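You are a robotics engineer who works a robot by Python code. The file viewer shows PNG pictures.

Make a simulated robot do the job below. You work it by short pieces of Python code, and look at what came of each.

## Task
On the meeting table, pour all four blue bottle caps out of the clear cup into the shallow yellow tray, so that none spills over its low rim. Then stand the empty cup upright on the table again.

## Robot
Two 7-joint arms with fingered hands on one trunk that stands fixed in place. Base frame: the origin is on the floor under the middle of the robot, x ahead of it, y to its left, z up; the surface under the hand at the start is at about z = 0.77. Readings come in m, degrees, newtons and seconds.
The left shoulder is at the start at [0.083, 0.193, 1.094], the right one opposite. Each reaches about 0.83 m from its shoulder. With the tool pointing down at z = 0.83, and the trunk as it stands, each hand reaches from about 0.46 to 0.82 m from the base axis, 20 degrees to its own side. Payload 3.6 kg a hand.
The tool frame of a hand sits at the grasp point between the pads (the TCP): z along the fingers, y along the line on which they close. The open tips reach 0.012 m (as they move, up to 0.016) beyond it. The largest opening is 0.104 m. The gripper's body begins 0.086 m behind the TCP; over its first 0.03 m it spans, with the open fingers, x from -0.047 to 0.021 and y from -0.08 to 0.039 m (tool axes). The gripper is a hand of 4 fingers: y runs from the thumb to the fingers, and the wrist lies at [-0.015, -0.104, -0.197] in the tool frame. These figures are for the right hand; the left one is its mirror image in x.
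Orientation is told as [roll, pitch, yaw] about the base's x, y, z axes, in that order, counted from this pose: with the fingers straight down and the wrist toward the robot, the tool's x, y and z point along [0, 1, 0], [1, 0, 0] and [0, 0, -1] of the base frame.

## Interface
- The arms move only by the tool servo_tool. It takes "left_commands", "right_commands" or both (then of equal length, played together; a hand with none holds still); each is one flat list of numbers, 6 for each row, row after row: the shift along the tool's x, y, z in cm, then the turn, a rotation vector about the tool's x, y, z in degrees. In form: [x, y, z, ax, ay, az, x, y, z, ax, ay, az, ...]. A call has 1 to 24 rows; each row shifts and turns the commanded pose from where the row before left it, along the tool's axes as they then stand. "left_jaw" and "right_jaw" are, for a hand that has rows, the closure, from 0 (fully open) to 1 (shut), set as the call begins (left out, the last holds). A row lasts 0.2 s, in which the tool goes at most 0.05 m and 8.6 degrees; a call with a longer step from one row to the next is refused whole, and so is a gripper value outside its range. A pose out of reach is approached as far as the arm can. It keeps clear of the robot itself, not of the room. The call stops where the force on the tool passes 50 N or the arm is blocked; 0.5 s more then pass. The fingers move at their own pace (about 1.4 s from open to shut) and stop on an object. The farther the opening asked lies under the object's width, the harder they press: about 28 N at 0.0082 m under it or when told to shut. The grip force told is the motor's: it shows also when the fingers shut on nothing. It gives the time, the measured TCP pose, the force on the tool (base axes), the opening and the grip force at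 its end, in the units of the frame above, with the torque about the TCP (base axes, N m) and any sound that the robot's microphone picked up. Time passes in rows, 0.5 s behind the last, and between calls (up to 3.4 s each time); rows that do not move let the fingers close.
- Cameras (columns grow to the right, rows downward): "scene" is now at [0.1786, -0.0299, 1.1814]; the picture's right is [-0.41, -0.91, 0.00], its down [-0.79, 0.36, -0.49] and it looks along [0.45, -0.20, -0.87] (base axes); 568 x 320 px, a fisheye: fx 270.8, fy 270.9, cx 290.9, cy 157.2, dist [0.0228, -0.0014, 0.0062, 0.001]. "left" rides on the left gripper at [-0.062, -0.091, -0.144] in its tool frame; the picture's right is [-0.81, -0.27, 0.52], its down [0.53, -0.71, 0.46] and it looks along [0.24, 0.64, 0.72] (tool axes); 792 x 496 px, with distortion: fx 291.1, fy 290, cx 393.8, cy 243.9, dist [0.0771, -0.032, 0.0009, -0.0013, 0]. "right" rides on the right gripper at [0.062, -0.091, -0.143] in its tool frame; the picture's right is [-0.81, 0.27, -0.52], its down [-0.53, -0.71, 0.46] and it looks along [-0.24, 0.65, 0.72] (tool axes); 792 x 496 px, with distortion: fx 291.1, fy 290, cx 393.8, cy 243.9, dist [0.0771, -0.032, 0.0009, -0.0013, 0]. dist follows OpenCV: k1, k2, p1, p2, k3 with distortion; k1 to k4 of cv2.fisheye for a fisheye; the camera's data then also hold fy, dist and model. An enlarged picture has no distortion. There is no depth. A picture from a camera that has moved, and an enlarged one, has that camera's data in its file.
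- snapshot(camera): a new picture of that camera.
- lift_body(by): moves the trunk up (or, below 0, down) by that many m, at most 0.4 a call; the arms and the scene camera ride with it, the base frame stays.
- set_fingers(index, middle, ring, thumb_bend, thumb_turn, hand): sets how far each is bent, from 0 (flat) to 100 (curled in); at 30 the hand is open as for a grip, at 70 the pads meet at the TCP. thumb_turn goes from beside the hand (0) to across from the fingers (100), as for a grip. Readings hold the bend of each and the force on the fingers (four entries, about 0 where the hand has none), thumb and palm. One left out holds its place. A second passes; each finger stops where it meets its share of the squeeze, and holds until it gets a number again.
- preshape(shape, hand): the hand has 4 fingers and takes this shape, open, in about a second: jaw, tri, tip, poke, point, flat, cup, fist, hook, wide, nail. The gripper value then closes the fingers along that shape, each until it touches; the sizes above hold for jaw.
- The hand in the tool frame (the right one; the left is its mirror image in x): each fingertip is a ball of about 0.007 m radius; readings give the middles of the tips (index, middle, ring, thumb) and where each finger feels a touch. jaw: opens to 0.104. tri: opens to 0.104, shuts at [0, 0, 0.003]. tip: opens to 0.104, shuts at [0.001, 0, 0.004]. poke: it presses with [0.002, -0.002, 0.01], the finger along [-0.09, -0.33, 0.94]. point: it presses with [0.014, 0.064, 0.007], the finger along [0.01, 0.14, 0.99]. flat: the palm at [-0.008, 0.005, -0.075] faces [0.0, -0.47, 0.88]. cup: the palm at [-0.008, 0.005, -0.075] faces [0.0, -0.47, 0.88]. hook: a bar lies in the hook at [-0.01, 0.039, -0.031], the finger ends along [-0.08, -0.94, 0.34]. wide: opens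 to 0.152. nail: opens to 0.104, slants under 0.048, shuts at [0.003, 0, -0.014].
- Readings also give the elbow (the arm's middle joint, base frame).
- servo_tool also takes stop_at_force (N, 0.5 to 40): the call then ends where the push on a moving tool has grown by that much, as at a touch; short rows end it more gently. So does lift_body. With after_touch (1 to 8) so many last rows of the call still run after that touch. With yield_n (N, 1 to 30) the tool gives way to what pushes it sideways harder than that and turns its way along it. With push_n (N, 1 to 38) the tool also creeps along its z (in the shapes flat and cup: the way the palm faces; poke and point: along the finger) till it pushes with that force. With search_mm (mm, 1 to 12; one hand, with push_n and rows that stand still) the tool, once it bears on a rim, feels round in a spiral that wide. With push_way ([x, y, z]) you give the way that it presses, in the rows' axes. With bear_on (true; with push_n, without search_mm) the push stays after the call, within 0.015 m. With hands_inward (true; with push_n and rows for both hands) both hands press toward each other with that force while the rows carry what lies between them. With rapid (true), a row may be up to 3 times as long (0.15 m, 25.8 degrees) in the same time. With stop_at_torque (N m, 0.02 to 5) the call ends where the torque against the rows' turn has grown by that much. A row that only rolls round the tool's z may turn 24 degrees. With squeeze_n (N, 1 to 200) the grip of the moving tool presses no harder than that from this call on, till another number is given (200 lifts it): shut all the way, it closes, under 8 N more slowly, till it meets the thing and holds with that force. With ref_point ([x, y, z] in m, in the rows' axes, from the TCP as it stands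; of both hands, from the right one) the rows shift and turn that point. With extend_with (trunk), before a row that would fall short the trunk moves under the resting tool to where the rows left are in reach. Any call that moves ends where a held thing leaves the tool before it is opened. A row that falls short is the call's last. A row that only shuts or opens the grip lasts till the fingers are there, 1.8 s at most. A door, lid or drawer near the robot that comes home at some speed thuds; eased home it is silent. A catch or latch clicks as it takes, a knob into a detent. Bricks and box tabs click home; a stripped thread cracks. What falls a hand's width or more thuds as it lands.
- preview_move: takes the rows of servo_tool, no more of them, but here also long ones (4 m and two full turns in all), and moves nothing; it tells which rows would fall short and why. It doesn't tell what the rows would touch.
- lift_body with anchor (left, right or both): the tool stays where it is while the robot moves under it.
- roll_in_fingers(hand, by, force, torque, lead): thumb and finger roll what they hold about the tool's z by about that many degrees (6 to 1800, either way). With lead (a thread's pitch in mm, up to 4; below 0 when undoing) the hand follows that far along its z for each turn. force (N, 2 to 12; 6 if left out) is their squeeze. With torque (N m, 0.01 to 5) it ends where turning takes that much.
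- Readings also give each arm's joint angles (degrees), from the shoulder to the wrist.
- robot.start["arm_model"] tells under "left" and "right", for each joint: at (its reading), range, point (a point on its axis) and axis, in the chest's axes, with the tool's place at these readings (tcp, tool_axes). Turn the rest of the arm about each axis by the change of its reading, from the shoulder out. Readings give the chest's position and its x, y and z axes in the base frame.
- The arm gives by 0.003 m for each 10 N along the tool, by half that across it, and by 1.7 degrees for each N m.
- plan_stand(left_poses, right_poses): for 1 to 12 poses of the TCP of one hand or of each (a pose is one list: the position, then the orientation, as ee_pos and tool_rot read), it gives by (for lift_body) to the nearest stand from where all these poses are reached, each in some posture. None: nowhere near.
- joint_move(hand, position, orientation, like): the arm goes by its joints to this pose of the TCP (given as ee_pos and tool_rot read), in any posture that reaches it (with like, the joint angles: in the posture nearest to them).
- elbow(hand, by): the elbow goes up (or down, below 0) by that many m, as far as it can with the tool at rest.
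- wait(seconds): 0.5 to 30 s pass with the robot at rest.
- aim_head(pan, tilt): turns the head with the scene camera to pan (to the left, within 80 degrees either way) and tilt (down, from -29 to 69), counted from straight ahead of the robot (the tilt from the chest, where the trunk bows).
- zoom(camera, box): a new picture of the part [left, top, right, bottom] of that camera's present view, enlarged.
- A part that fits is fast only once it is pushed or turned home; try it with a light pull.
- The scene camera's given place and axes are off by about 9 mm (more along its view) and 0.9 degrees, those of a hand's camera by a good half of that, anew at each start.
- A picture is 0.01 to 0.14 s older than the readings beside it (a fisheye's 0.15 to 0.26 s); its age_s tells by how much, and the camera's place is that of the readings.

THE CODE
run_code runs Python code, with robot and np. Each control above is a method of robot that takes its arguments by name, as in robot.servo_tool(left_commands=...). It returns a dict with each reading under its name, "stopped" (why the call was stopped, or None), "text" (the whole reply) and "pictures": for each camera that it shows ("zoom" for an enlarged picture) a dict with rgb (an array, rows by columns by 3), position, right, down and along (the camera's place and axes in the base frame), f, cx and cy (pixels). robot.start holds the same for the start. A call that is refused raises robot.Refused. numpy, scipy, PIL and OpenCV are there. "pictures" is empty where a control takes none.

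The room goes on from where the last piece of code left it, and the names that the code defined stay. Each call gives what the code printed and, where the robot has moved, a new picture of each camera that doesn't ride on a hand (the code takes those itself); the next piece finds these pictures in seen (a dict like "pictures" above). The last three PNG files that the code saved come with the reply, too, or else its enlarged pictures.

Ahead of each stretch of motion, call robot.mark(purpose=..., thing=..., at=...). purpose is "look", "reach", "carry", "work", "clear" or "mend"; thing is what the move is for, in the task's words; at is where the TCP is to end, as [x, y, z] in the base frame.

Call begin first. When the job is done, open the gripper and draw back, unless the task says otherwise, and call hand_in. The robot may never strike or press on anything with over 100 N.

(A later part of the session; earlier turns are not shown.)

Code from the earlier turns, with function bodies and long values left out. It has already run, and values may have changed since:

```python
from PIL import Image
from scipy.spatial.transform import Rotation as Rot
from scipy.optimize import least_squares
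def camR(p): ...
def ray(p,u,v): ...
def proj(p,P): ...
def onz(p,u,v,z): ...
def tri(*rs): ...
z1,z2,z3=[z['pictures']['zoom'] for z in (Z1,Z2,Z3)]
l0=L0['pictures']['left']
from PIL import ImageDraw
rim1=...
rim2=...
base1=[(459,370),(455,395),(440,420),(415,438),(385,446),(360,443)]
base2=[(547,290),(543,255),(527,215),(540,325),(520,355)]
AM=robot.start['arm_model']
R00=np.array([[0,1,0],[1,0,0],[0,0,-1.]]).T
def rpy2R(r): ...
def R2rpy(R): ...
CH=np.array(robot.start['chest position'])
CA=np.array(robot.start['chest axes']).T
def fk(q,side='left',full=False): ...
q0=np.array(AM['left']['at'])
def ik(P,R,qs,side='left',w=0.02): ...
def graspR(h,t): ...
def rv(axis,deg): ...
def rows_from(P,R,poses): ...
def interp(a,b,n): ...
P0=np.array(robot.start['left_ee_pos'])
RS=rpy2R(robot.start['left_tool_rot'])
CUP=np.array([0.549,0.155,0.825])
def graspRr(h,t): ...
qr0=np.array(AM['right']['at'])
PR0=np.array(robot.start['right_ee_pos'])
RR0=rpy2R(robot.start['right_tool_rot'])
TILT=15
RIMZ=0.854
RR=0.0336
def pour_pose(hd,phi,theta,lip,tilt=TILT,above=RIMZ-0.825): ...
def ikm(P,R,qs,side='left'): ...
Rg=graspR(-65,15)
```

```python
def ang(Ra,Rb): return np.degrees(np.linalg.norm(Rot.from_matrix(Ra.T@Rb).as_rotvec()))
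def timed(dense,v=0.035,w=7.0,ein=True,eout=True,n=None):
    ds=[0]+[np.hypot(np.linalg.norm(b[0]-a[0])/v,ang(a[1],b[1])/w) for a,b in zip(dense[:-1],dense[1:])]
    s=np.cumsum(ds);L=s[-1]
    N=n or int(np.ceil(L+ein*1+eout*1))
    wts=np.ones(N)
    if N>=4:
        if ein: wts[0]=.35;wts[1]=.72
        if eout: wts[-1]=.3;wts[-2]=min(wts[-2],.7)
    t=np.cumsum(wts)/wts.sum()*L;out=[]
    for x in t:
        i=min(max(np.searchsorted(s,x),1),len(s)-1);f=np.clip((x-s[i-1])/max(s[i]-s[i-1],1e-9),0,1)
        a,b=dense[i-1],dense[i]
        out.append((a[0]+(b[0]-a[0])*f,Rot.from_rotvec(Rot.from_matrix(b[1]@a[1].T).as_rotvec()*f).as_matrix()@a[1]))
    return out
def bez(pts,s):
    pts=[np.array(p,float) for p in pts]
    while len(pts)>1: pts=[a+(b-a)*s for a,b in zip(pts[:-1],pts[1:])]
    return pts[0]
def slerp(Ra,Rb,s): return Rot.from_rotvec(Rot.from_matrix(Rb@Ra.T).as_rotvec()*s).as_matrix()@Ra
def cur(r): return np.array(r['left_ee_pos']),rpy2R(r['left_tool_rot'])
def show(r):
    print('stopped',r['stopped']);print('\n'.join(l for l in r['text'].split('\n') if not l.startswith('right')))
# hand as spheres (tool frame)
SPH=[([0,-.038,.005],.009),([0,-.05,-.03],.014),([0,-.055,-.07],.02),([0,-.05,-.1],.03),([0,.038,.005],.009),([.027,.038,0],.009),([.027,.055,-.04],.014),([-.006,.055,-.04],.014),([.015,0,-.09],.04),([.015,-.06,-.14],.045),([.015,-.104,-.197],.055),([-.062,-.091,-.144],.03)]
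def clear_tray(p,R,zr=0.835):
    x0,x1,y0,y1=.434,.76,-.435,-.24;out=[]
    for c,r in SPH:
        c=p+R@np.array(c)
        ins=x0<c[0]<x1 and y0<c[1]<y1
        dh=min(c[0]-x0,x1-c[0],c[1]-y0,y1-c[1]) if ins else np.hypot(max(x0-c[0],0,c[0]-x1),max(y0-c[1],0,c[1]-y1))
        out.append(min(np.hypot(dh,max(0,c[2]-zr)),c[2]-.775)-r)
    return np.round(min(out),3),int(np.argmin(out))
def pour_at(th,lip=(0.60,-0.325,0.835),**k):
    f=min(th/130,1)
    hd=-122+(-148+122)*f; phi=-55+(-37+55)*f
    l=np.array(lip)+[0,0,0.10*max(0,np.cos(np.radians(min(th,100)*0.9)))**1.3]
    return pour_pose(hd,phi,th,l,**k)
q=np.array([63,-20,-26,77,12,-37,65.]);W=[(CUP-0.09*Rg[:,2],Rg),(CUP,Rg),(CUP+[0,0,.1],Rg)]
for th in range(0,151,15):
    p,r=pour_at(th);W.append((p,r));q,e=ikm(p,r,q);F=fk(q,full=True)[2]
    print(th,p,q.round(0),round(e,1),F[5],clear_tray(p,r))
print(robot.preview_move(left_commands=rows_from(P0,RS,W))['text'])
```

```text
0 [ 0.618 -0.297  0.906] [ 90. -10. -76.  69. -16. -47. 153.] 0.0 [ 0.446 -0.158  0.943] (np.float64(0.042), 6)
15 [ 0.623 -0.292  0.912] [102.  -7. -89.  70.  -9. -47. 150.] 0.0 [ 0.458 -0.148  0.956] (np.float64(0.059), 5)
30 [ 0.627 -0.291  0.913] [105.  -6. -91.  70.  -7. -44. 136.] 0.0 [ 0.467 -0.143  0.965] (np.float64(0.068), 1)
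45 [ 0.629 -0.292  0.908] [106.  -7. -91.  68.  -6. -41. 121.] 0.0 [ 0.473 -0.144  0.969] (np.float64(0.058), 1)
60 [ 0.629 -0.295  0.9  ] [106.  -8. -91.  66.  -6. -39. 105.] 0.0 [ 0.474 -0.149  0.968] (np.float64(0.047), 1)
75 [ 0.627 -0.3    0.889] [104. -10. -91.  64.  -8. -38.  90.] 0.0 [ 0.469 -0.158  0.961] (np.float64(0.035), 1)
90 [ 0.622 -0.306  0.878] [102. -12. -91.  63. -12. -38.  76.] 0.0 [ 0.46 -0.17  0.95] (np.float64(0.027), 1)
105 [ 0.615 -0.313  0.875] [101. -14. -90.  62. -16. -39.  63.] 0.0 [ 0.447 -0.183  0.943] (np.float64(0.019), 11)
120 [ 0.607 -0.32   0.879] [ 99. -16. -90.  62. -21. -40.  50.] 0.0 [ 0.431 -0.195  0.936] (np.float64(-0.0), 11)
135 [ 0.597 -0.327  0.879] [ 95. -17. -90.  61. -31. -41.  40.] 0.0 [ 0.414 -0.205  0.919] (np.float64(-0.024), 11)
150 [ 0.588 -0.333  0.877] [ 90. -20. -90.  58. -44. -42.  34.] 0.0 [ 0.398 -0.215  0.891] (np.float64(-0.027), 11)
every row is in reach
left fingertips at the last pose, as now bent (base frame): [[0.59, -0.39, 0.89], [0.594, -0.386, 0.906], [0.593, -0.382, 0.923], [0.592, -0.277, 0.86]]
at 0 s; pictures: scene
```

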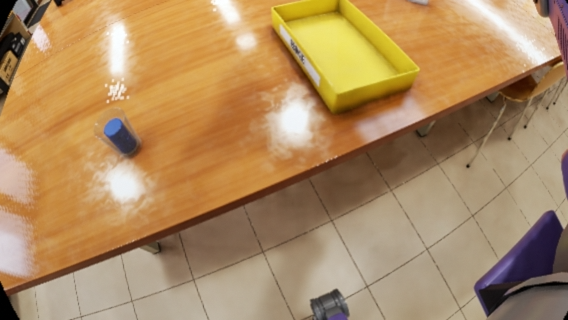

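```python
def pour_at(th,hd1,phi1,lip,tilt,above=0.027,hd0=-120,phi0=-45):
    f=min(th/130,1.1)
    hd=hd0+(hd1-hd0)*f; phi=phi0+(phi1-phi0)*f
    l=np.array(lip)+[0,0,0.10*max(0,np.cos(np.radians(min(th,100)*0.9)))**1.3]
    return pour_pose(hd,phi,th,l,tilt,above)
for tilt in (12,):
 for hd1,phi1 in [(-160,-20),(-170,-15),(-170,-5),(-180,-10),(-160,-10),(-180,0)]:
  for lip in ([.60,-.325,.838],):
    Rg=graspR(-65,tilt)
    q=np.array([63,-20,-26,77,12,-37,65.]);W=[(CUP-0.09*Rg[:,2],Rg),(CUP,Rg),(CUP+[0,0,.1],Rg)]
    print(tilt,hd1,phi1,lip)
    for th in range(0,141,20):
        p,r=pour_at(th,hd1,phi1,lip,tilt);W.append((p,r));q,e=ikm(p,r,q);F=fk(q,full=True)[2]
        if th in(0,60,100,120,140): print('  ',th,p,q.round(0),round(e,1),F[5],*clear_tray(p,r))
    print(robot.preview_move(left_commands=rows_from(P0,RS,W))['text'].split('\n')[0][:200])
```

```text
12 -160 -20 [0.6, -0.325, 0.838]
   0 [ 0.617 -0.296  0.911] [ 90.  -7. -75.  69. -14. -35. 151.] 0.0 [ 0.465 -0.134  0.937] 0.044 6
   60 [ 0.63  -0.298  0.904] [114.  -8. -94.  58.  36. -22.  73.] 0.0 [ 0.523 -0.132  1.009] 0.055 0
   100 [ 0.618 -0.315  0.876] [110. -16. -91.  55.  29. -31.  33.] 0.0 [ 0.488 -0.182  1.   ] 0.038 1
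   120 [ 0.606 -0.322  0.881] [108. -18. -90.  59.  14. -38.  24.] 0.0 [ 0.453 -0.203  0.991] 0.044 11
   140 [ 0.592 -0.327  0.88 ] [101. -18. -90.  63.  -6. -43.  16.] 0.0 [ 0.416 -0.213  0.959] 0.006 11
every row is in reach
12 -170 -15 [0.6, -0.325, 0.838]
   0 [ 0.617 -0.296  0.911] [ 90.  -7. -75.  69. -14. -35. 151.] 0.0 [ 0.465 -0.134  0.937] 0.044 6
   60 [ 0.632 -0.301  0.904] [114. -10. -92.  51.  66. -18.  41.] 0.0 [ 0.545 -0.128  1.015] 0.055 0
   100 [ 0.619 -0.317  0.876] [112. -17. -90.  49.  51. -27.   9.] 0.0 [ 0.51  -0.178  1.012] 0.041 0
   120 [ 0.606 -0.323  0.881] [110. -17. -90.  57.  29. -32.   9.] 0.0 [ 0.471 -0.194  1.003] 0.048 1
   140 [ 0.592 -0.326  0.88 ] [103. -15. -90.  65.   3. -37.   7.] 0.0 [ 0.431 -0.197  0.968] 0.016 11
every row is in reach
12 -170 -5 [0.6, -0.325, 0.838]
   0 [ 0.617 -0.296  0.911] [ 90.  -7. -75.  69. -14. -35. 151.] 0.0 [ 0.465 -0.134  0.937] 0.044 6
   60 [ 0.632 -0.301  0.904] [115. -13. -90.  45.  83. -23.  21.] 0.0 [ 0.557 -0.131  1.028] 0.056 0
   100 [ 0.619 -0.317  0.876] [115. -23. -90.  40.  62. -33.  -2.] 0.5 [ 0.513 -0.198  1.033] 0.042 0
   120 [ 0.606 -0.323  0.881] [112. -23. -90.  50.  36. -41.   2.] 0.8 [ 0.466 -0.222  1.023] 0.05 0
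   140 [ 0.592 -0.326  0.88 ] [105. -22. -90.  59.   8. -48.   3.] 0.0 [ 0.416 -0.233  0.984] 0.026 11
every row is in reach
12 -180 -10 [0.6, -0.325, 0.838]
   0 [ 0.617 -0.296  0.911] [ 90.  -7. -75.  69. -14. -35. 151.] 0.0 [ 0.465 -0.134  0.937] 0.044 6
   60 [ 0.634 -0.304  0.904] [ 126.  -17. -121.   40.  -18.   11.  153.] 0.0 [ 0.566 -0.126  1.022] 0.056 0
   100 [ 0.62  -0.32   0.876] [ 111.  -21.  -83.   39. -108.   30.  156.] 0.0 [ 0.531 -0.177  1.023] 0.043 0
   120 [ 0.607 -0.324  0.881] [ 102.  -18.  -74.   53. -140.   35.  155.] 0.0 [ 0.488 -0.189  1.013] 0.05 0
   140 [ 0.592 -0.324  0.88 ] [  96.  -14.  -77.   65. -164.   33.  156.] 1.4 [ 0.448 -0.183  0.978] 0.03 11
every row is in reach
12 -160 -10 [0.6, -0.325, 0.838]
   0 [ 0.617 -0.296  0.911] [ 90.  -7. -75.  69. -14. -35. 151.] 0.0 [ 0.465 -0.134  0.937] 0.044 6
   60 [ 0.63  -0.298  0.904] [115. -10. -92.  53.  55. -23.  54.] 0.0 [ 0.535 -0.134  1.022] 0.055 0
   100 [ 0.618 -0.315  0.876] [113. -21. -90.  47.  43. -36.  21.] 0.0 [ 0.494 -0.201  1.023] 0.04 0
   120 [ 0.606 -0.322  0.881] [110. -23. -90.  53.  24. -45.  16.] 2.7 [ 0.45  -0.227  1.012] 0.049 0
   140 [ 0.592 -0.327  0.88 ] [103. -23. -90.  59.   1. -52.  11.] 9.0 [ 0.406 -0.237  0.976] 0.022 11
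left hand would fall short: row 11 (row 11: joint 2 at its end (1 is at the shoulder); short by 0.017 m and 22.0 degrees; no clear posture reaches the last pose from here; it does with the tool turned
12 -180 0 [0.6, -0.325, 0.838]
   0 [ 0.617 -0.296  0.911] [ 90.  -7. -75.  69. -14. -35. 151.] 0.0 [ 0.465 -0.134  0.937] 0.044 6
   60 [ 0.634 -0.304  0.904] [115. -18. -88.  30. 110. -29. -10.] 0.0 [ 0.578 -0.131  1.035] 0.056 0
   100 [ 0.62  -0.32   0.876] [116. -23. -90.  37.  77. -34. -20.] 9.0 [ 0.526 -0.19   1.039] 0.044 0
   120 [ 0.607 -0.324  0.881] [114. -23. -90.  47.  49. -38. -14.] 1.3 [ 0.48  -0.217  1.031] 0.052 0
   140 [ 0.592 -0.324  0.88 ] [106. -20. -90.  61.  15. -43.  -7.] 0.0 [ 0.428 -0.218  0.99 ] 0.033 11
left hand would fall short: row 8, 9, 10 (row 8: joint 2 at its end (1 is at the shoulder); short by 0.01 m and 12.0 degrees; another posture of the arm reaches the last pose; with extend_with the rob
at 0 s; pictures: scene
```

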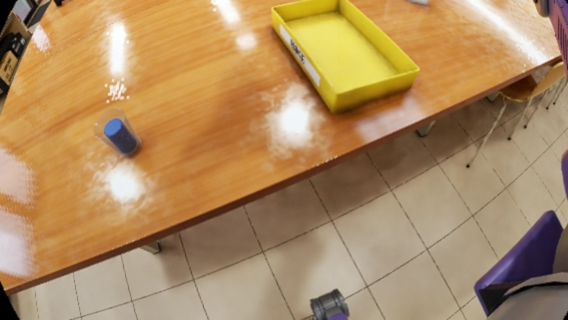

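```python
TILT=12;Rg=graspR(-65,TILT);CUP=np.array([0.549,0.155,0.827])
pre=CUP-0.075*Rg[:,2]
ctrl=[P0,P0+[-.04,.07,-.06],pre-0.07*Rg[:,2]+[0,0,.03],pre]
dense=[(bez(ctrl,s),slerp(RS,Rg,min(1,s/0.85))) for s in np.linspace(0,1,101)]
W=timed(dense,v=0.04,w=7.5);print(len(W))
for p,r in W: print(p,R2rpy(r).round(0))
rows=rows_from(P0,RS,W);a=np.array(rows).reshape(-1,6);print(np.linalg.norm(a[:,:3],axis=1).max(),np.linalg.norm(a[:,3:],axis=1).max())
pv=robot.preview_move(left_commands=rows)['text'];print(pv)
if pv.startswith('every row'):
    robot.mark(purpose='reach',thing='clear cup',at=CUP.tolist())
    r=robot.servo_tool(left_commands=rows,left_jaw=0.0,stop_at_force=None) if False else robot.servo_tool(left_commands=rows,left_jaw=0.0)
    show(r);CMD=W[-1]
    l1=robot.snapshot(camera='left')['pictures']['left'];Image.fromarray(l1['rgb']).save('l1.png')
```

```text
17
[0.581 0.108 1.109] [-2. -0.  1.]
[0.576 0.118 1.1  ] [-6. -1.  2.]
[0.568 0.131 1.086] [-11.  -2.   3.]
[0.561 0.145 1.07 ] [-17.  -3.   5.]
[0.554 0.158 1.054] [-22.  -4.   7.]
[0.547 0.172 1.036] [-27.  -4.   9.]
[0.54  0.184 1.018] [-33.  -4.  10.]
[0.533 0.196 1.   ] [-38.  -4.  12.]
[0.528 0.207 0.981] [-43.  -4.  14.]
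[0.522 0.217 0.962] [-49.  -4.  16.]
[0.518 0.226 0.942] [-54.  -4.  18.]
[0.514 0.233 0.923] [-60.  -3.  20.]
[0.511 0.237 0.905] [-66.  -2.  21.]
[0.51  0.24  0.887] [-72.  -1.  23.]
[0.51  0.239 0.871] [-77.  -0.  25.]
[0.514 0.229 0.85 ] [-78.   0.  25.]
[0.518 0.221 0.843] [-78.   0.  25.]
2.392952631225025 6.284552118227229
every row is in reach
left fingertips at the last pose, as now bent (base frame): [[0.573, 0.242, 0.848], [0.573, 0.245, 0.831], [0.571, 0.252, 0.816], [0.466, 0.194, 0.843]]
stopped None
t: 3.8
left_ee_pos: [0.5194, 0.2199, 0.8426]
left_tool_rot: [-78.2, 0.0, 24.7]
left_ft_force: [-0.1, 0.5, 0.5]
left_moment: [-0.02, -0.03, 0.03]
left_finger_gap: 0.1037
left_grasp_force: 0.0
left_shape: jaw
left_bend: [30.0, 30.0, 30.0, 30.0, 97.0]
left_finger forces: [0.0, 0.0, 0.1, 0.1, 0.0, 0.0]
left_fingertips: [[-0.006, 0.0579, 0.0034], [0.0107, 0.0592, 0.0051], [0.0271, 0.0605, 0.0002], [0.0005, -0.0598, 0.0023]]
left_joint angles: [20.2, 33.8, 8.2, 113.2, 82.0, -29.3, 36.4]
left_elbow: [0.0552, 0.3704, 0.8376]
left joints allow a turn about the tool's z of: [0.0, -180.0]
trunk travel left (down, up): [-0.325, 0.211]
chest position: [0.0667, 0.0004, 1.1053]
chest axes: [[0.8388, 0.0001, -0.5445], [0.0, 1.0, 0.0001], [0.5445, 0.0, 0.8388]]
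head pan, tilt: [-24.5, 60.4]
at 4 s; pictures: scene, l1.png
```

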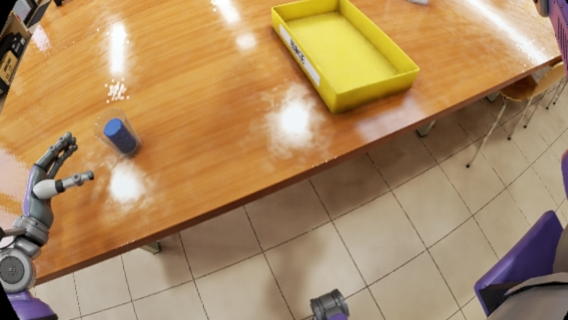

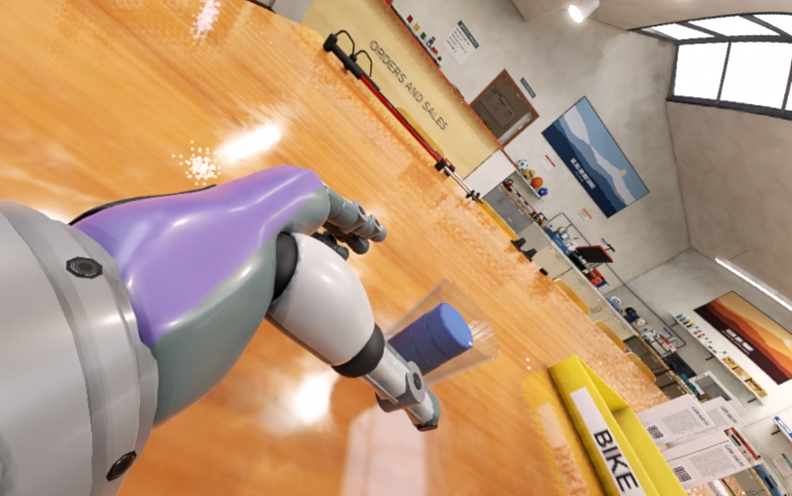

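```python
zl=robot.zoom(camera='left',box=[370,260,520,410])['pictures']['zoom']
def circ(c,r,z,n=48): 
    a=np.linspace(0,2*np.pi,n);return np.c_[c[0]+r*np.cos(a),c[1]+r*np.sin(a),np.full(n,z)]
def overlay(p,curves,fn):
    im=Image.fromarray(p['rgb']);d=ImageDraw.Draw(im)
    for C in curves:
        for u,v in proj(p,C): d.ellipse([u-1,v-1,u+1,v+1],fill=(255,0,0))
    im.save(fn)
Image.fromarray(zl['rgb']).save('a.png')
overlay(zl,[circ(CUP,.0336,.854),circ(CUP,.025,.768),circ(CUP,.02,.838)],'b.png')
print(zl['position'])
```

```text
[0.383 0.295 0.932]
at 4 s; pictures: a.png, b.png
```

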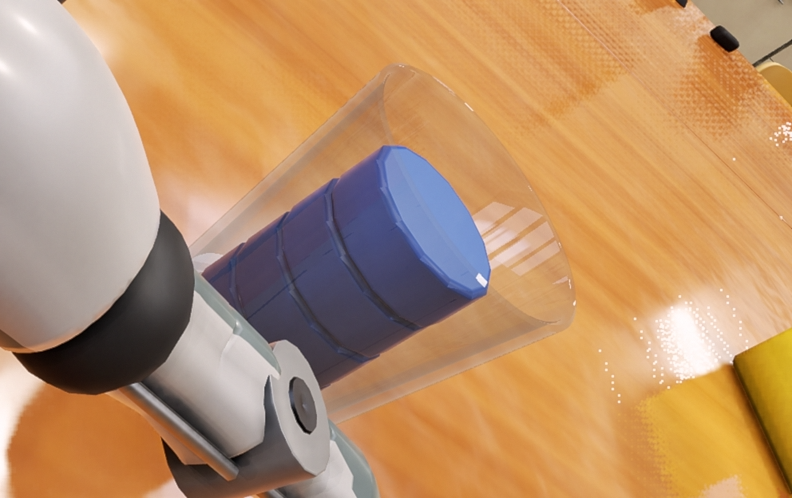

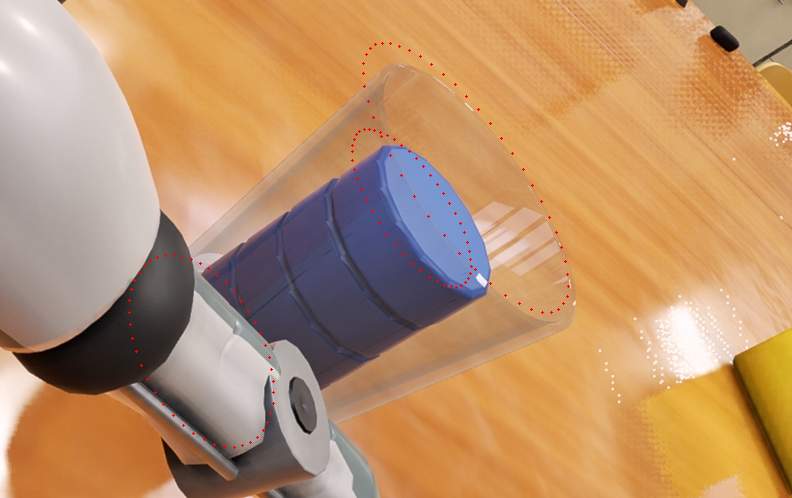

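```python
print(tri(ray(z1,271,283),ray(z2,368,255),ray(zl,437,221)))
print(tri(ray(z2,368,255),ray(zl,437,221)))
print(tri(ray(z1,271,283),ray(zl,437,221)))
Pc,Rc=cur(r);tips=Pc+np.array(r['left_fingertips'])@Rc.T
zs=robot.zoom(camera='scene',box=[30,100,150,220])['pictures']['zoom']
overlay(zs,[tips],'a.png')
zl2=robot.zoom(camera='left',box=[300,200,560,460])['pictures']['zoom']
overlay(zl2,[tips],'b.png')
print(proj(zs,tips),proj(zl2,tips),zs['f'],zl2['f'])
```

```text
(array([0.545, 0.155, 0.842]), [0.0037, 0.0038, 0.0029])
(array([0.547, 0.152, 0.841]), [0.0023, 0.0023])
(array([0.54 , 0.156, 0.845]), [0.0009, 0.0009])
[[279.899 189.284]
 [299.075 205.835]
 [304.961 226.14 ]
 [376.967 309.887]] [[296.848  57.171]
 [264.11   80.607]
 [222.924  94.985]
 [388.504 396.436]] 678.0 571.4
at 4 s; pictures: a.png, b.png
```

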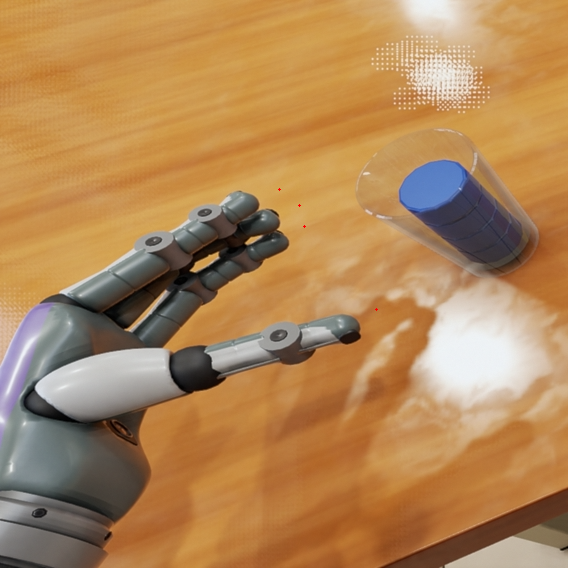

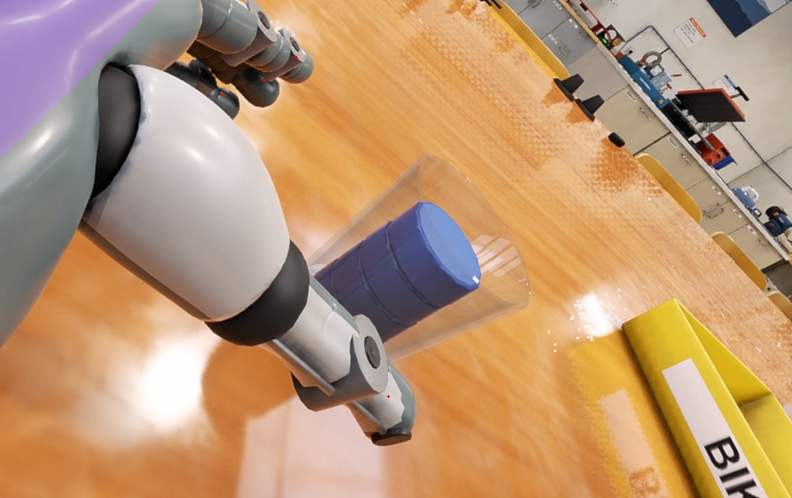

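```python
def adj(p,e):
    R=camR(p);R2=R@Rot.from_rotvec(e[3:]).as_matrix();q=dict(p);q['position']=p['position']+R@e[:3];q['right'],q['down'],q['along']=R2.T;return q
def rerr(p,uv,P):
    o,d=ray(p,*uv);w=P-o;return np.cross(d,w/np.linalg.norm(w))
obs_s=[(245,203),(269,219),(279,241),(349,326)];obs_l=[(297,66),(262,90),(223,102),(391,415)]
rimzl=[(402,65),(440,80),(469,106),(520,170),(555,232),(575,303),(562,328),(385,95)]
def res(a):
    es,el=a[:6],a[6:12];c=a[12:14];zc,zr,rr,zb,rb=a[14:19];o=[]
    o+=list(es[:3]/.006)+list(es[3:]/.009)+list(el[:3]/.003)+list(el[3:]/.005)
    for uv,P in zip(obs_s,tips): o+=list(rerr(adj(zs,es),uv,P)/.003)
    for uv,P,s in zip(obs_l,tips,(.006,.006,.008,.02)): o+=list(rerr(adj(zl2,el),uv,P)/s)
    C=np.r_[c,zc]
    o+=list(rerr(adj(z1,es),(271,283),C)/.002)+list(rerr(adj(z2,el),(368,255),C)/.002)+list(rerr(adj(zl,el),(437,221),C)/.003)
    for p,e,pts,z,rad in ((z1,es,rim1,zr,rr),(z2,el,rim2,zr,rr),(zl,el,rimzl,zr,rr),(z1,es,base1,zb,rb),(z2,el,base2,zb,rb)):
        pp=adj(p,e)
        o+=[(np.linalg.norm(onz(pp,u,v,z)[:2]-c)-rad)/.002 for u,v in pts]
    return np.array(o)
s=least_squares(res,np.r_[np.zeros(12),.549,.155,.84,.854,.0336,.768,.025]);A=s.x
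print(np.round(A*1000,1),s.cost)
ES,EL=A[:6],A[6:12]
z3a=adj(z3,ES)
for zr in (0.82,0.83): print(zr,[onz(z3a,*uv,zr) for uv in ((39,148),(249,94),(227,423),(490,334))])
print(onz(z3a,218,482,A[17]),onz(z3a,452,401,A[17]))
print('far-left rim',tri(ray(z3a,39,148),ray(adj(l0,EL),670,136),ray(adj(zl2,EL),675,299)))
print('far-left foot',tri(ray(adj(l0,EL),666,166),ray(adj(zl2,EL),623,326)))
```

```text
[ -1.2  -6.3   9.1   6.    9.9   2.   -0.3  -2.4  -0.9   3.9   5.4  -9.3 551.5 147.9 841.3 855.2  33.3 767.5  24.5] 14.934117680962672
0.82 [array([ 0.798, -0.266,  0.82 ]), array([ 0.801, -0.475,  0.82 ]), array([ 0.459, -0.255,  0.82 ]), array([ 0.455, -0.465,  0.82 ])]
0.83 [array([ 0.781, -0.259,  0.83 ]), array([ 0.784, -0.462,  0.83 ]), array([ 0.451, -0.248,  0.83 ]), array([ 0.447, -0.453,  0.83 ])]
[ 0.453 -0.254  0.767] [ 0.447 -0.453  0.767]
far-left rim (array([ 0.77 , -0.253,  0.832]), [0.0041, 0.003, 0.0014])
far-left foot (array([ 0.763, -0.247,  0.776]), [0.0013, 0.0013])
at 4 s; pictures: none, as the robot has not moved
```

```python
CUP=np.array([0.550,0.151,0.828])
def go(W,**k):
    global CMD
    rows=rows_from(*CMD,W)
    r=robot.servo_tool(left_commands=rows,**k);CMD=W[-1];return r
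robot.mark(purpose='reach',thing='clear cup',at=CUP.tolist())
W=timed([CMD]+interp(CMD,(CUP,Rg),20),v=0.02)
r=go(W);show(r)
l2=robot.snapshot(camera='left')['pictures']['left'];Image.fromarray(l2['rgb']).save('l2.png')
if r['stopped'] is None and np.linalg.norm(r['left_ft_force'])<3:
    r=robot.servo_tool(left_commands=[0]*6,left_jaw=1.0,squeeze_n=10);show(r)
    zl3=robot.zoom(camera='left',box=[280,180,540,460])['pictures']['zoom'];Image.fromarray(zl3['rgb']).save('a.png')
    zs3=robot.zoom(camera='scene',box=[60,80,170,190])['pictures']['zoom'];Image.fromarray(zs3['rgb']).save('b.png')
```

```text
stopped None
t: 5.4
left_ee_pos: [0.5524, 0.1496, 0.828]
left_tool_rot: [-78.1, 0.0, 24.7]
left_ft_force: [0.5, 1.1, 0.4]
left_moment: [-0.02, -0.01, 0.01]
left_finger_gap: 0.1037
left_grasp_force: 0.1
left_shape: jaw
left_bend: [30.0, 30.0, 30.0, 30.0, 97.0]
left_finger forces: [0.1, 0.0, 0.0, 0.1, 0.0, 0.1]
left_fingertips: [[-0.006, 0.0579, 0.0034], [0.0107, 0.0592, 0.0051], [0.0271, 0.0605, 0.0002], [0.0005, -0.0598, 0.0023]]
left_joint angles: [28.7, 24.4, -1.1, 111.1, 62.4, -29.7, 46.2]
left_elbow: [0.093, 0.3197, 0.8076]
left joints allow a turn about the tool's z of: [10.0, -150.0]
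trunk travel left (down, up): [-0.325, 0.211]
chest position: [0.0667, 0.0004, 1.1053]
chest axes: [[0.8387, 0.0, -0.5445], [0.0, 1.0, 0.0], [0.5445, 0.0, 0.8387]]
head pan, tilt: [-24.5, 60.4]
stopped None
t: 7.5
left_ee_pos: [0.5522, 0.1499, 0.8282]
left_tool_rot: [-78.1, 0.0, 24.8]
left_ft_force: [-0.6, -0.4, 0.4]
left_mean force: [0.14, 0.2, 0.01]
left_moment: [-0.02, 0.0, 0.03]
left_finger_gap: 0.0569
left_grasp_force: 10.2
left_shape: jaw
left_bend: [48.0, 49.0, 51.0, 48.0, 99.0]
left_finger forces: [3.2, 1.3, 1.4, 0.0, 6.0, 0.1]
left_fingertips: [[-0.0058, 0.0364, 0.0039], [0.0112, 0.0346, 0.004], [0.0269, 0.033, -0.0005], [-0.001, -0.0358, 0.0033]]
left_touch: [[-0.0062, 0.0307, 0.0036], [0.0097, 0.0288, 0.0044], [0.0263, 0.0272, 0.0004], [-0.0008, -0.0307, 0.003]]
left_joint angles: [28.6, 24.4, -1.1, 111.1, 62.4, -29.7, 46.2]
left_elbow: [0.093, 0.3197, 0.8076]
left joints allow a turn about the tool's z of: [10.0, -150.0]
trunk travel left (down, up): [-0.325, 0.211]
chest position: [0.0666, 0.0004, 1.1053]
chest axes: [[0.8388, 0.0, -0.5445], [0.0, 1.0, 0.0], [0.5445, 0.0, 0.8388]]
head pan, tilt: [-24.5, 60.4]
at 8 s; pictures: scene, l2.png, a.png, b.png
```

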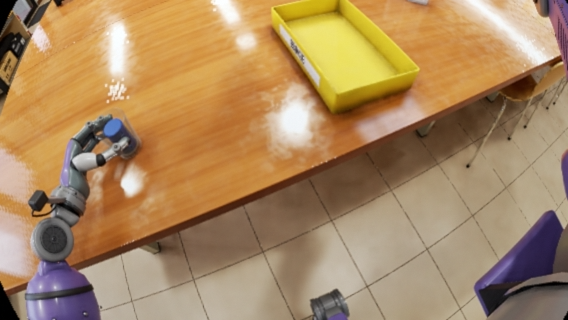

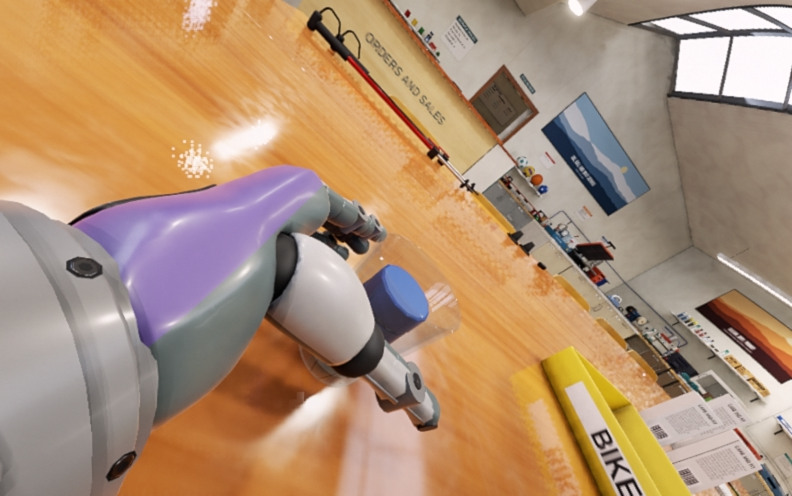

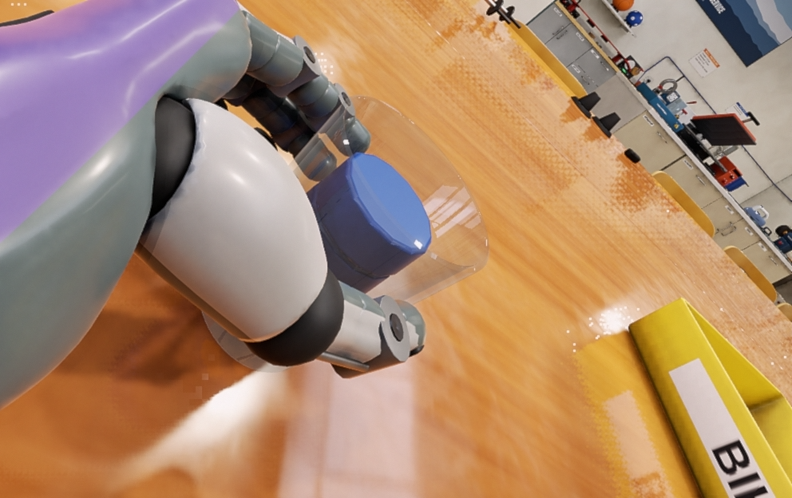

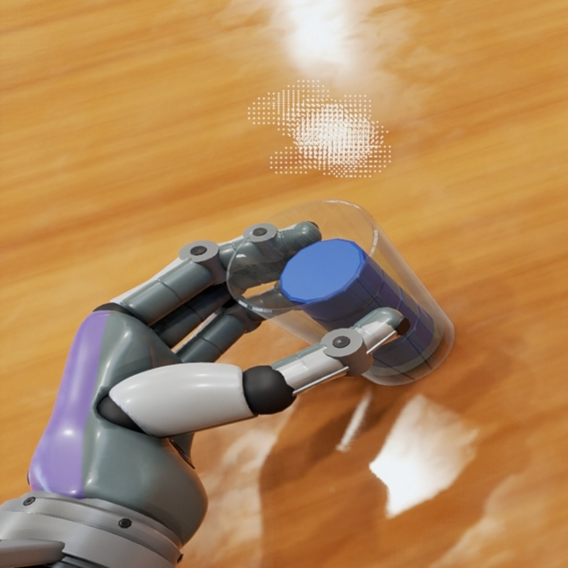

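```python
def clear_tray(p,R,zr=0.835):
    x0,x1,y0,y1=.445,.77,-.45,-.245;out=[]
    for c,r in SPH:
        c=p+R@np.array(c)
        ins=x0<c[0]<x1 and y0<c[1]<y1
        dh=min(c[0]-x0,x1-c[0],c[1]-y0,y1-c[1]) if ins else np.hypot(max(x0-c[0],0,c[0]-x1),max(y0-c[1],0,c[1]-y1))
        out.append(min(np.hypot(dh,max(0,c[2]-zr)),c[2]-.775)-r)
    return np.round(min(out),3),int(np.argmin(out))
def cup_pts(p,R):
    Q=R@Rg.T
    return p+(circ([0,0],.0336,.027)@Q.T),p+(circ([0,0],.025,-.061)@Q.T)
LIP=np.array([.605,-.335,.836])
def PA(th):
    f=min(th/130,1.1)
    hd=-112+(-165+112)*f**1.3; phi=-47+(-19+47)*f**1.3
    l=LIP+[0,0,0.125*max(0,np.cos(np.radians(min(th,105)*90/105)))**1.5]
    return pour_pose(hd,phi,th,l,TILT,0.027)
q=np.array([63,-20,-26,77,12,-37,65.]);W=[(CUP+[0,0,.1],Rg)]
for th in range(0,141,10):
    p,R=PA(th);W.append((p,R));q,e=ikm(p,R,q);F=fk(q,full=True)[2];rim,bs=cup_pts(p,R)
    print(th,p,q.round(0),round(e,1),F[5],*clear_tray(p,R),'base',bs[:,2].min().round(3),bs[:,1].max().round(3))
print(robot.preview_move(left_commands=rows_from(*CMD,W))['text'])
```

```text
0 [ 0.618 -0.304  0.934] [ 90. -12. -73.  69. -19. -50. 153.] 0.0 [ 0.44 -0.17  0.96] 0.066 8 base 0.873 -0.279
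10 [ 0.62  -0.3    0.938] [100.  -9. -84.  71. -10. -51. 152.] 0.0 [ 0.447 -0.163  0.975] 0.08 5 base 0.874 -0.266
20 [ 0.623 -0.299  0.939] [107.  -8. -90.  71.  -3. -49. 146.] 0.0 [ 0.458 -0.156  0.986] 0.085 5 base 0.873 -0.256
30 [ 0.626 -0.298  0.936] [109.  -7. -91.  70.   1. -45. 134.] 0.0 [ 0.469 -0.15   0.996] 0.089 5 base 0.871 -0.249
40 [ 0.629 -0.299  0.931] [110.  -8. -91.  68.   6. -41. 121.] 0.0 [ 0.48  -0.148  1.002] 0.085 1 base 0.868 -0.245
50 [ 0.631 -0.301  0.923] [111.  -9. -91.  65.  11. -37. 106.] 0.0 [ 0.49  -0.149  1.006] 0.076 0 base 0.865 -0.244
60 [ 0.632 -0.305  0.913] [112. -10. -91.  61.  17. -33.  90.] 0.0 [ 0.497 -0.154  1.008] 0.066 0 base 0.861 -0.246
70 [ 0.631 -0.309  0.903] [112. -12. -91.  57.  22. -31.  74.] 0.0 [ 0.501 -0.161  1.008] 0.056 0 base 0.858 -0.25
80 [ 0.63  -0.314  0.892] [111. -14. -91.  54.  26. -30.  59.] 0.0 [ 0.501 -0.171  1.005] 0.049 1 base 0.857 -0.256
90 [ 0.627 -0.319  0.883] [111. -17. -90.  52.  28. -29.  46.] 0.0 [ 0.497 -0.181  1.001] 0.043 1 base 0.858 -0.264
100 [ 0.623 -0.325  0.876] [110. -18. -90.  50.  27. -30.  35.] 0.0 [ 0.489 -0.191  0.997] 0.041 1 base 0.862 -0.273
110 [ 0.618 -0.329  0.877] [109. -19. -90.  52.  23. -31.  26.] 0.0 [ 0.478 -0.2    0.995] 0.043 1 base 0.874 -0.282
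120 [ 0.611 -0.333  0.879] [108. -19. -90.  54.  18. -33.  20.] 0.0 [ 0.464 -0.206  0.99 ] 0.042 11 base 0.887 -0.291
130 [ 0.604 -0.335  0.879] [105. -19. -90.  57.   9. -34.  15.] 0.0 [ 0.449 -0.209  0.978] 0.026 11 base 0.899 -0.299
140 [ 0.597 -0.336  0.878] [102. -18. -90.  60.  -1. -34.  11.] 0.0 [ 0.434 -0.207  0.96 ] 0.007 11 base 0.909 -0.305
every row is in reach
left fingertips at the last pose, as now bent (base frame): [[0.597, -0.373, 0.879], [0.605, -0.37, 0.894], [0.609, -0.365, 0.909], [0.602, -0.302, 0.871]]
at 8 s; pictures: scene
```

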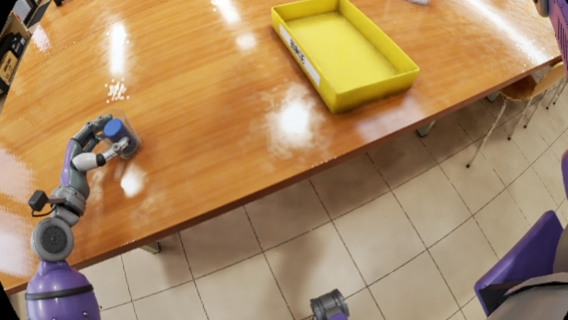

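```python
LIP=np.array([.605,-.335,.831])
def PA(th):
    f=min(th/130,1.1)
    hd=-112+(-165+112)*f**1.3; phi=-47+(-19+47)*f**1.3
    l=LIP+[0,0,0.128*max(0,np.cos(np.radians(min(th,105)*90/105)))**1.75]
    return pour_pose(hd,phi,th,l,TILT,0.027)
E=PA(0)
ctrl=[CUP,CUP+[0,0,.10],CUP+[0.01,-0.04,.125],E[0]+[-.02,.17,.012],E[0]]
dense=[(bez(ctrl,s),slerp(Rg,E[1],s)) for s in np.linspace(0,1,201)]
W=timed(dense,v=0.03,w=6);print(len(W))
for p,R in W: print(p,end=' ')
pv=robot.preview_move(left_commands=rows_from(*CMD,W))['text'];print(pv)
if pv.startswith('every row'):
    robot.mark(purpose='carry',thing='clear cup with the four blue bottle caps',at=E[0].tolist())
    r=go(W,left_jaw=1.0,squeeze_n=13);show(r)
    l3=robot.snapshot(camera='left')['pictures']['left'];Image.fromarray(l3['rgb']).save('l2.png')
    zs3=robot.zoom(camera='scene',box=[240,0,430,130])['pictures']['zoom'];Image.fromarray(zs3['rgb']).save('b.png')
    r1=robot.snapshot(camera='right')['pictures']['right'];Image.fromarray(r1['rgb']).save('r1.png')
```

```text
20
[0.55  0.151 0.838] [0.55  0.149 0.859] [0.552 0.14  0.886] [0.556 0.121 0.908] [0.56  0.096 0.921] [0.565 0.069 0.93 ] [0.569 0.04  0.935] [0.574 0.012 0.938] [ 0.578 -0.017  0.94 ] [ 0.582 -0.045  0.941] [ 0.587 -0.074  0.941] [ 0.591 -0.103  0.941] [ 0.595 -0.132  0.941] [ 0.599 -0.16   0.94 ] [ 0.603 -0.189  0.939] [ 0.607 -0.218  0.937] [ 0.611 -0.246  0.936] [ 0.614 -0.275  0.934] [ 0.617 -0.295  0.933] [ 0.618 -0.304  0.932] every row is in reach
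left fingertips at the last pose, as now bent (base frame): [[0.653, -0.293, 0.938], [0.651, -0.29, 0.921], [0.646, -0.285, 0.907], [0.587, -0.322, 0.933]]
stopped None
t: 12.0
left_ee_pos: [0.6172, -0.3051, 0.9343]
left_tool_rot: [-78.1, 0.0, 24.8]
left_ft_force: [0.4, 0.1, -1.0]
left_moment: [-0.01, 0.01, 0.02]
left_finger_gap: 0.0538
left_grasp_force: 13.3
left_shape: jaw
left_bend: [48.0, 49.0, 51.0, 50.0, 100.0]
left_finger forces: [6.6, 3.2, 1.9, 0.0, 11.5, 0.1]
left_fingertips: [[-0.0056, 0.0353, 0.0039], [0.0113, 0.0341, 0.004], [0.0284, 0.0324, 0.0003], [0.0, -0.0345, 0.0026]]
left_touch: [[-0.0062, 0.0303, 0.0039], [0.011, 0.0288, 0.0035], [0.026, 0.0267, 0.0002], [-0.0008, -0.0307, 0.0032]]
left_joint angles: [85.3, -13.9, -67.1, 69.0, -21.9, -47.4, 147.0]
left_elbow: [0.326, 0.0914, 0.9233]
left joints allow a turn about the tool's z of: [50.0, -120.0]
trunk travel left (down, up): [-0.325, 0.211]
chest position: [0.0661, -0.0005, 1.1045]
chest axes: [[0.8393, 0.0, -0.5436], [0.0, 1.0, 0.0], [0.5436, 0.0, 0.8393]]
head pan, tilt: [-24.5, 60.4]
at 12 s; pictures: scene, l2.png, b.png, r1.png
```

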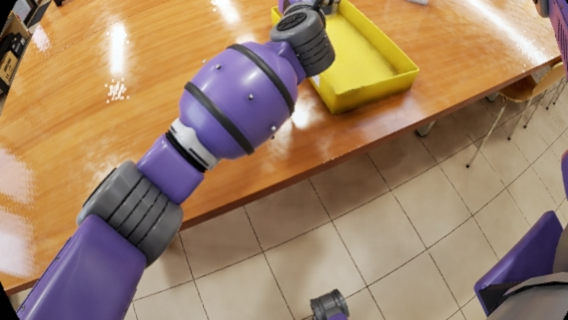

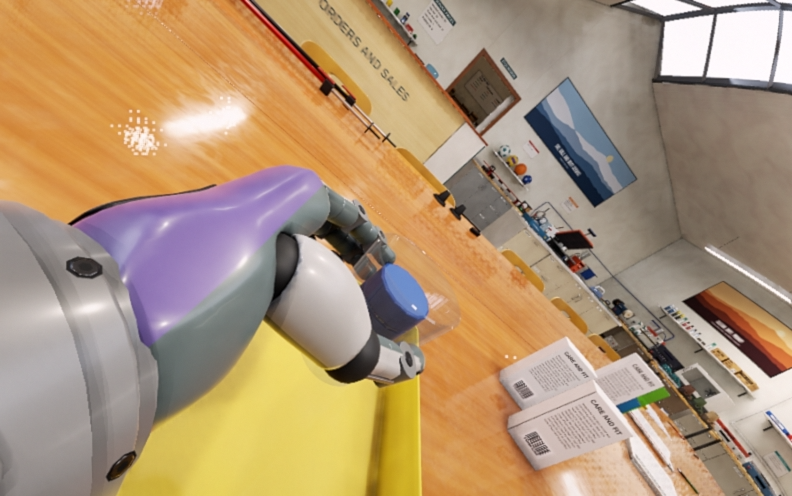

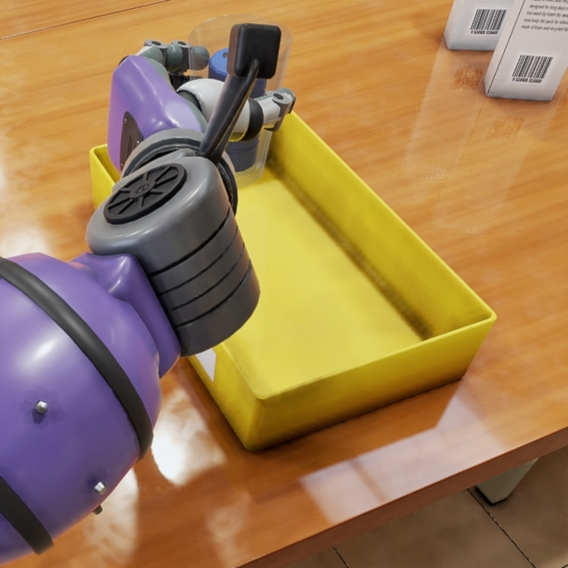

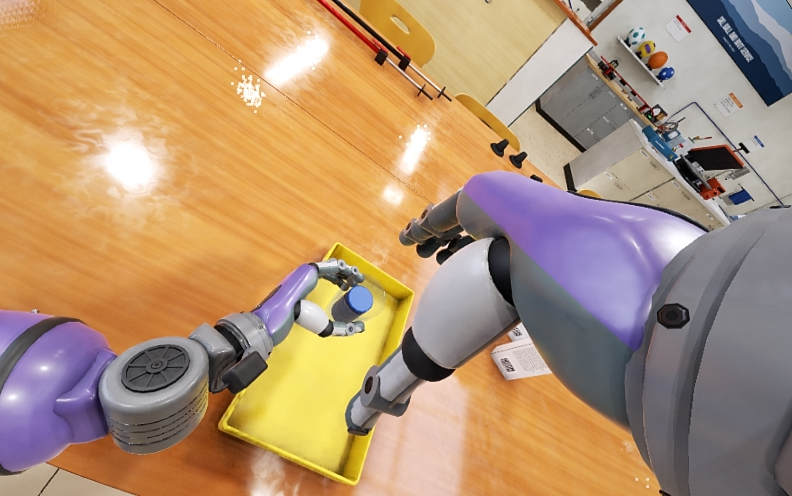

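```python
ths=[3,9,16,23,30,37,44,51,58,65,71,77,82,87,91,95,99,103,107,111,115,118,120]
W=[PA(t) for t in ths]
def cupclear(p,R):
    P=np.vstack(cup_pts(p,R));return np.hypot(np.maximum(0,-.245-P[:,1]),np.maximum(0,P[:,2]-.835)).min().round(3)
print([(t,float(cupclear(*w)),float(clear_tray(*w)[0])) for t,w in zip(ths,W)])
rows=rows_from(*CMD,W);a=np.array(rows).reshape(-1,6);mx=np.linalg.norm(a[:,3:],axis=1).max();print(mx)
pv=robot.preview_move(left_commands=rows)['text'];print(pv)
if pv.startswith('every row') and mx<8.6 and min(cupclear(*w) for w in W)>0.015:
    robot.mark(purpose='work',thing='pour the four blue bottle caps from the clear cup into the yellow tray',at=W[-1][0].tolist())
    r=go(W);show(r)
    l3=robot.snapshot(camera='left')['pictures']['left'];Image.fromarray(l3['rgb']).save('l2.png')
    zs3=robot.zoom(camera='scene',box=[240,0,430,130])['pictures']['zoom'];Image.fromarray(zs3['rgb']).save('b.png')
    r1=robot.zoom(camera='right',box=[170,230,450,495])['pictures']['zoom'];Image.fromarray(r1['rgb']).save('r1.png')
```

```text
[(3, 0.049, 0.069), (9, 0.049, 0.077), (16, 0.049, 0.08), (23, 0.048, 0.083), (30, 0.044, 0.084), (37, 0.04, 0.082), (44, 0.035, 0.074), (51, 0.031, 0.067), (58, 0.027, 0.059), (65, 0.025, 0.052), (71, 0.025, 0.047), (77, 0.026, 0.042), (82, 0.027, 0.039), (87, 0.03, 0.037), (91, 0.034, 0.036), (95, 0.037, 0.035), (99, 0.042, 0.036), (103, 0.047, 0.037), (107, 0.053, 0.038), (111, 0.059, 0.04), (115, 0.066, 0.041), (118, 0.066, 0.04), (120, 0.066, 0.037)]
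8.040496013224628
every row is in reach
left fingertips at the last pose, as now bent (base frame): [[0.616, -0.368, 0.879], [0.628, -0.361, 0.89], [0.636, -0.353, 0.903], [0.609, -0.3, 0.861]]
stopped None
t: 17.0
left_ee_pos: [0.6129, -0.3329, 0.8755]
left_tool_rot: [44.0, -18.9, -81.1]
left_ft_force: [-0.9, 0.0, 0.0]
left_moment: [0.01, 0.01, -0.01]
left_finger_gap: 0.0533
left_grasp_force: 13.1
left_shape: jaw
left_bend: [49.0, 49.0, 51.0, 51.0, 100.0]
left_finger forces: [6.9, 3.5, 1.8, 0.0, 12.1, 0.0]
left_fingertips: [[-0.0044, 0.0344, 0.004], [0.0113, 0.0341, 0.004], [0.0268, 0.0316, -0.0001], [0.0, -0.0345, 0.0026]]
left_touch: [[-0.0055, 0.0312, 0.0043], [0.0096, 0.0287, 0.0043], [0.0263, 0.0271, 0.0001], [-0.0015, -0.0311, 0.0034]]
left_joint angles: [110.2, -19.7, -94.7, 53.3, 18.1, -31.2, 25.1]
left_elbow: [0.3603, 0.0602, 1.0281]
left joints allow a turn about the tool's z of: [10.0, -30.0]
trunk travel left (down, up): [-0.325, 0.211]
chest position: [0.0656, 0.0001, 1.1052]
chest axes: [[0.8383, 0.0, -0.5452], [0.0, 1.0, 0.0001], [0.5452, -0.0001, 0.8383]]
head pan, tilt: [-24.5, 60.4]
at 18 s; pictures: scene, l2.png, b.png, r1.png
```

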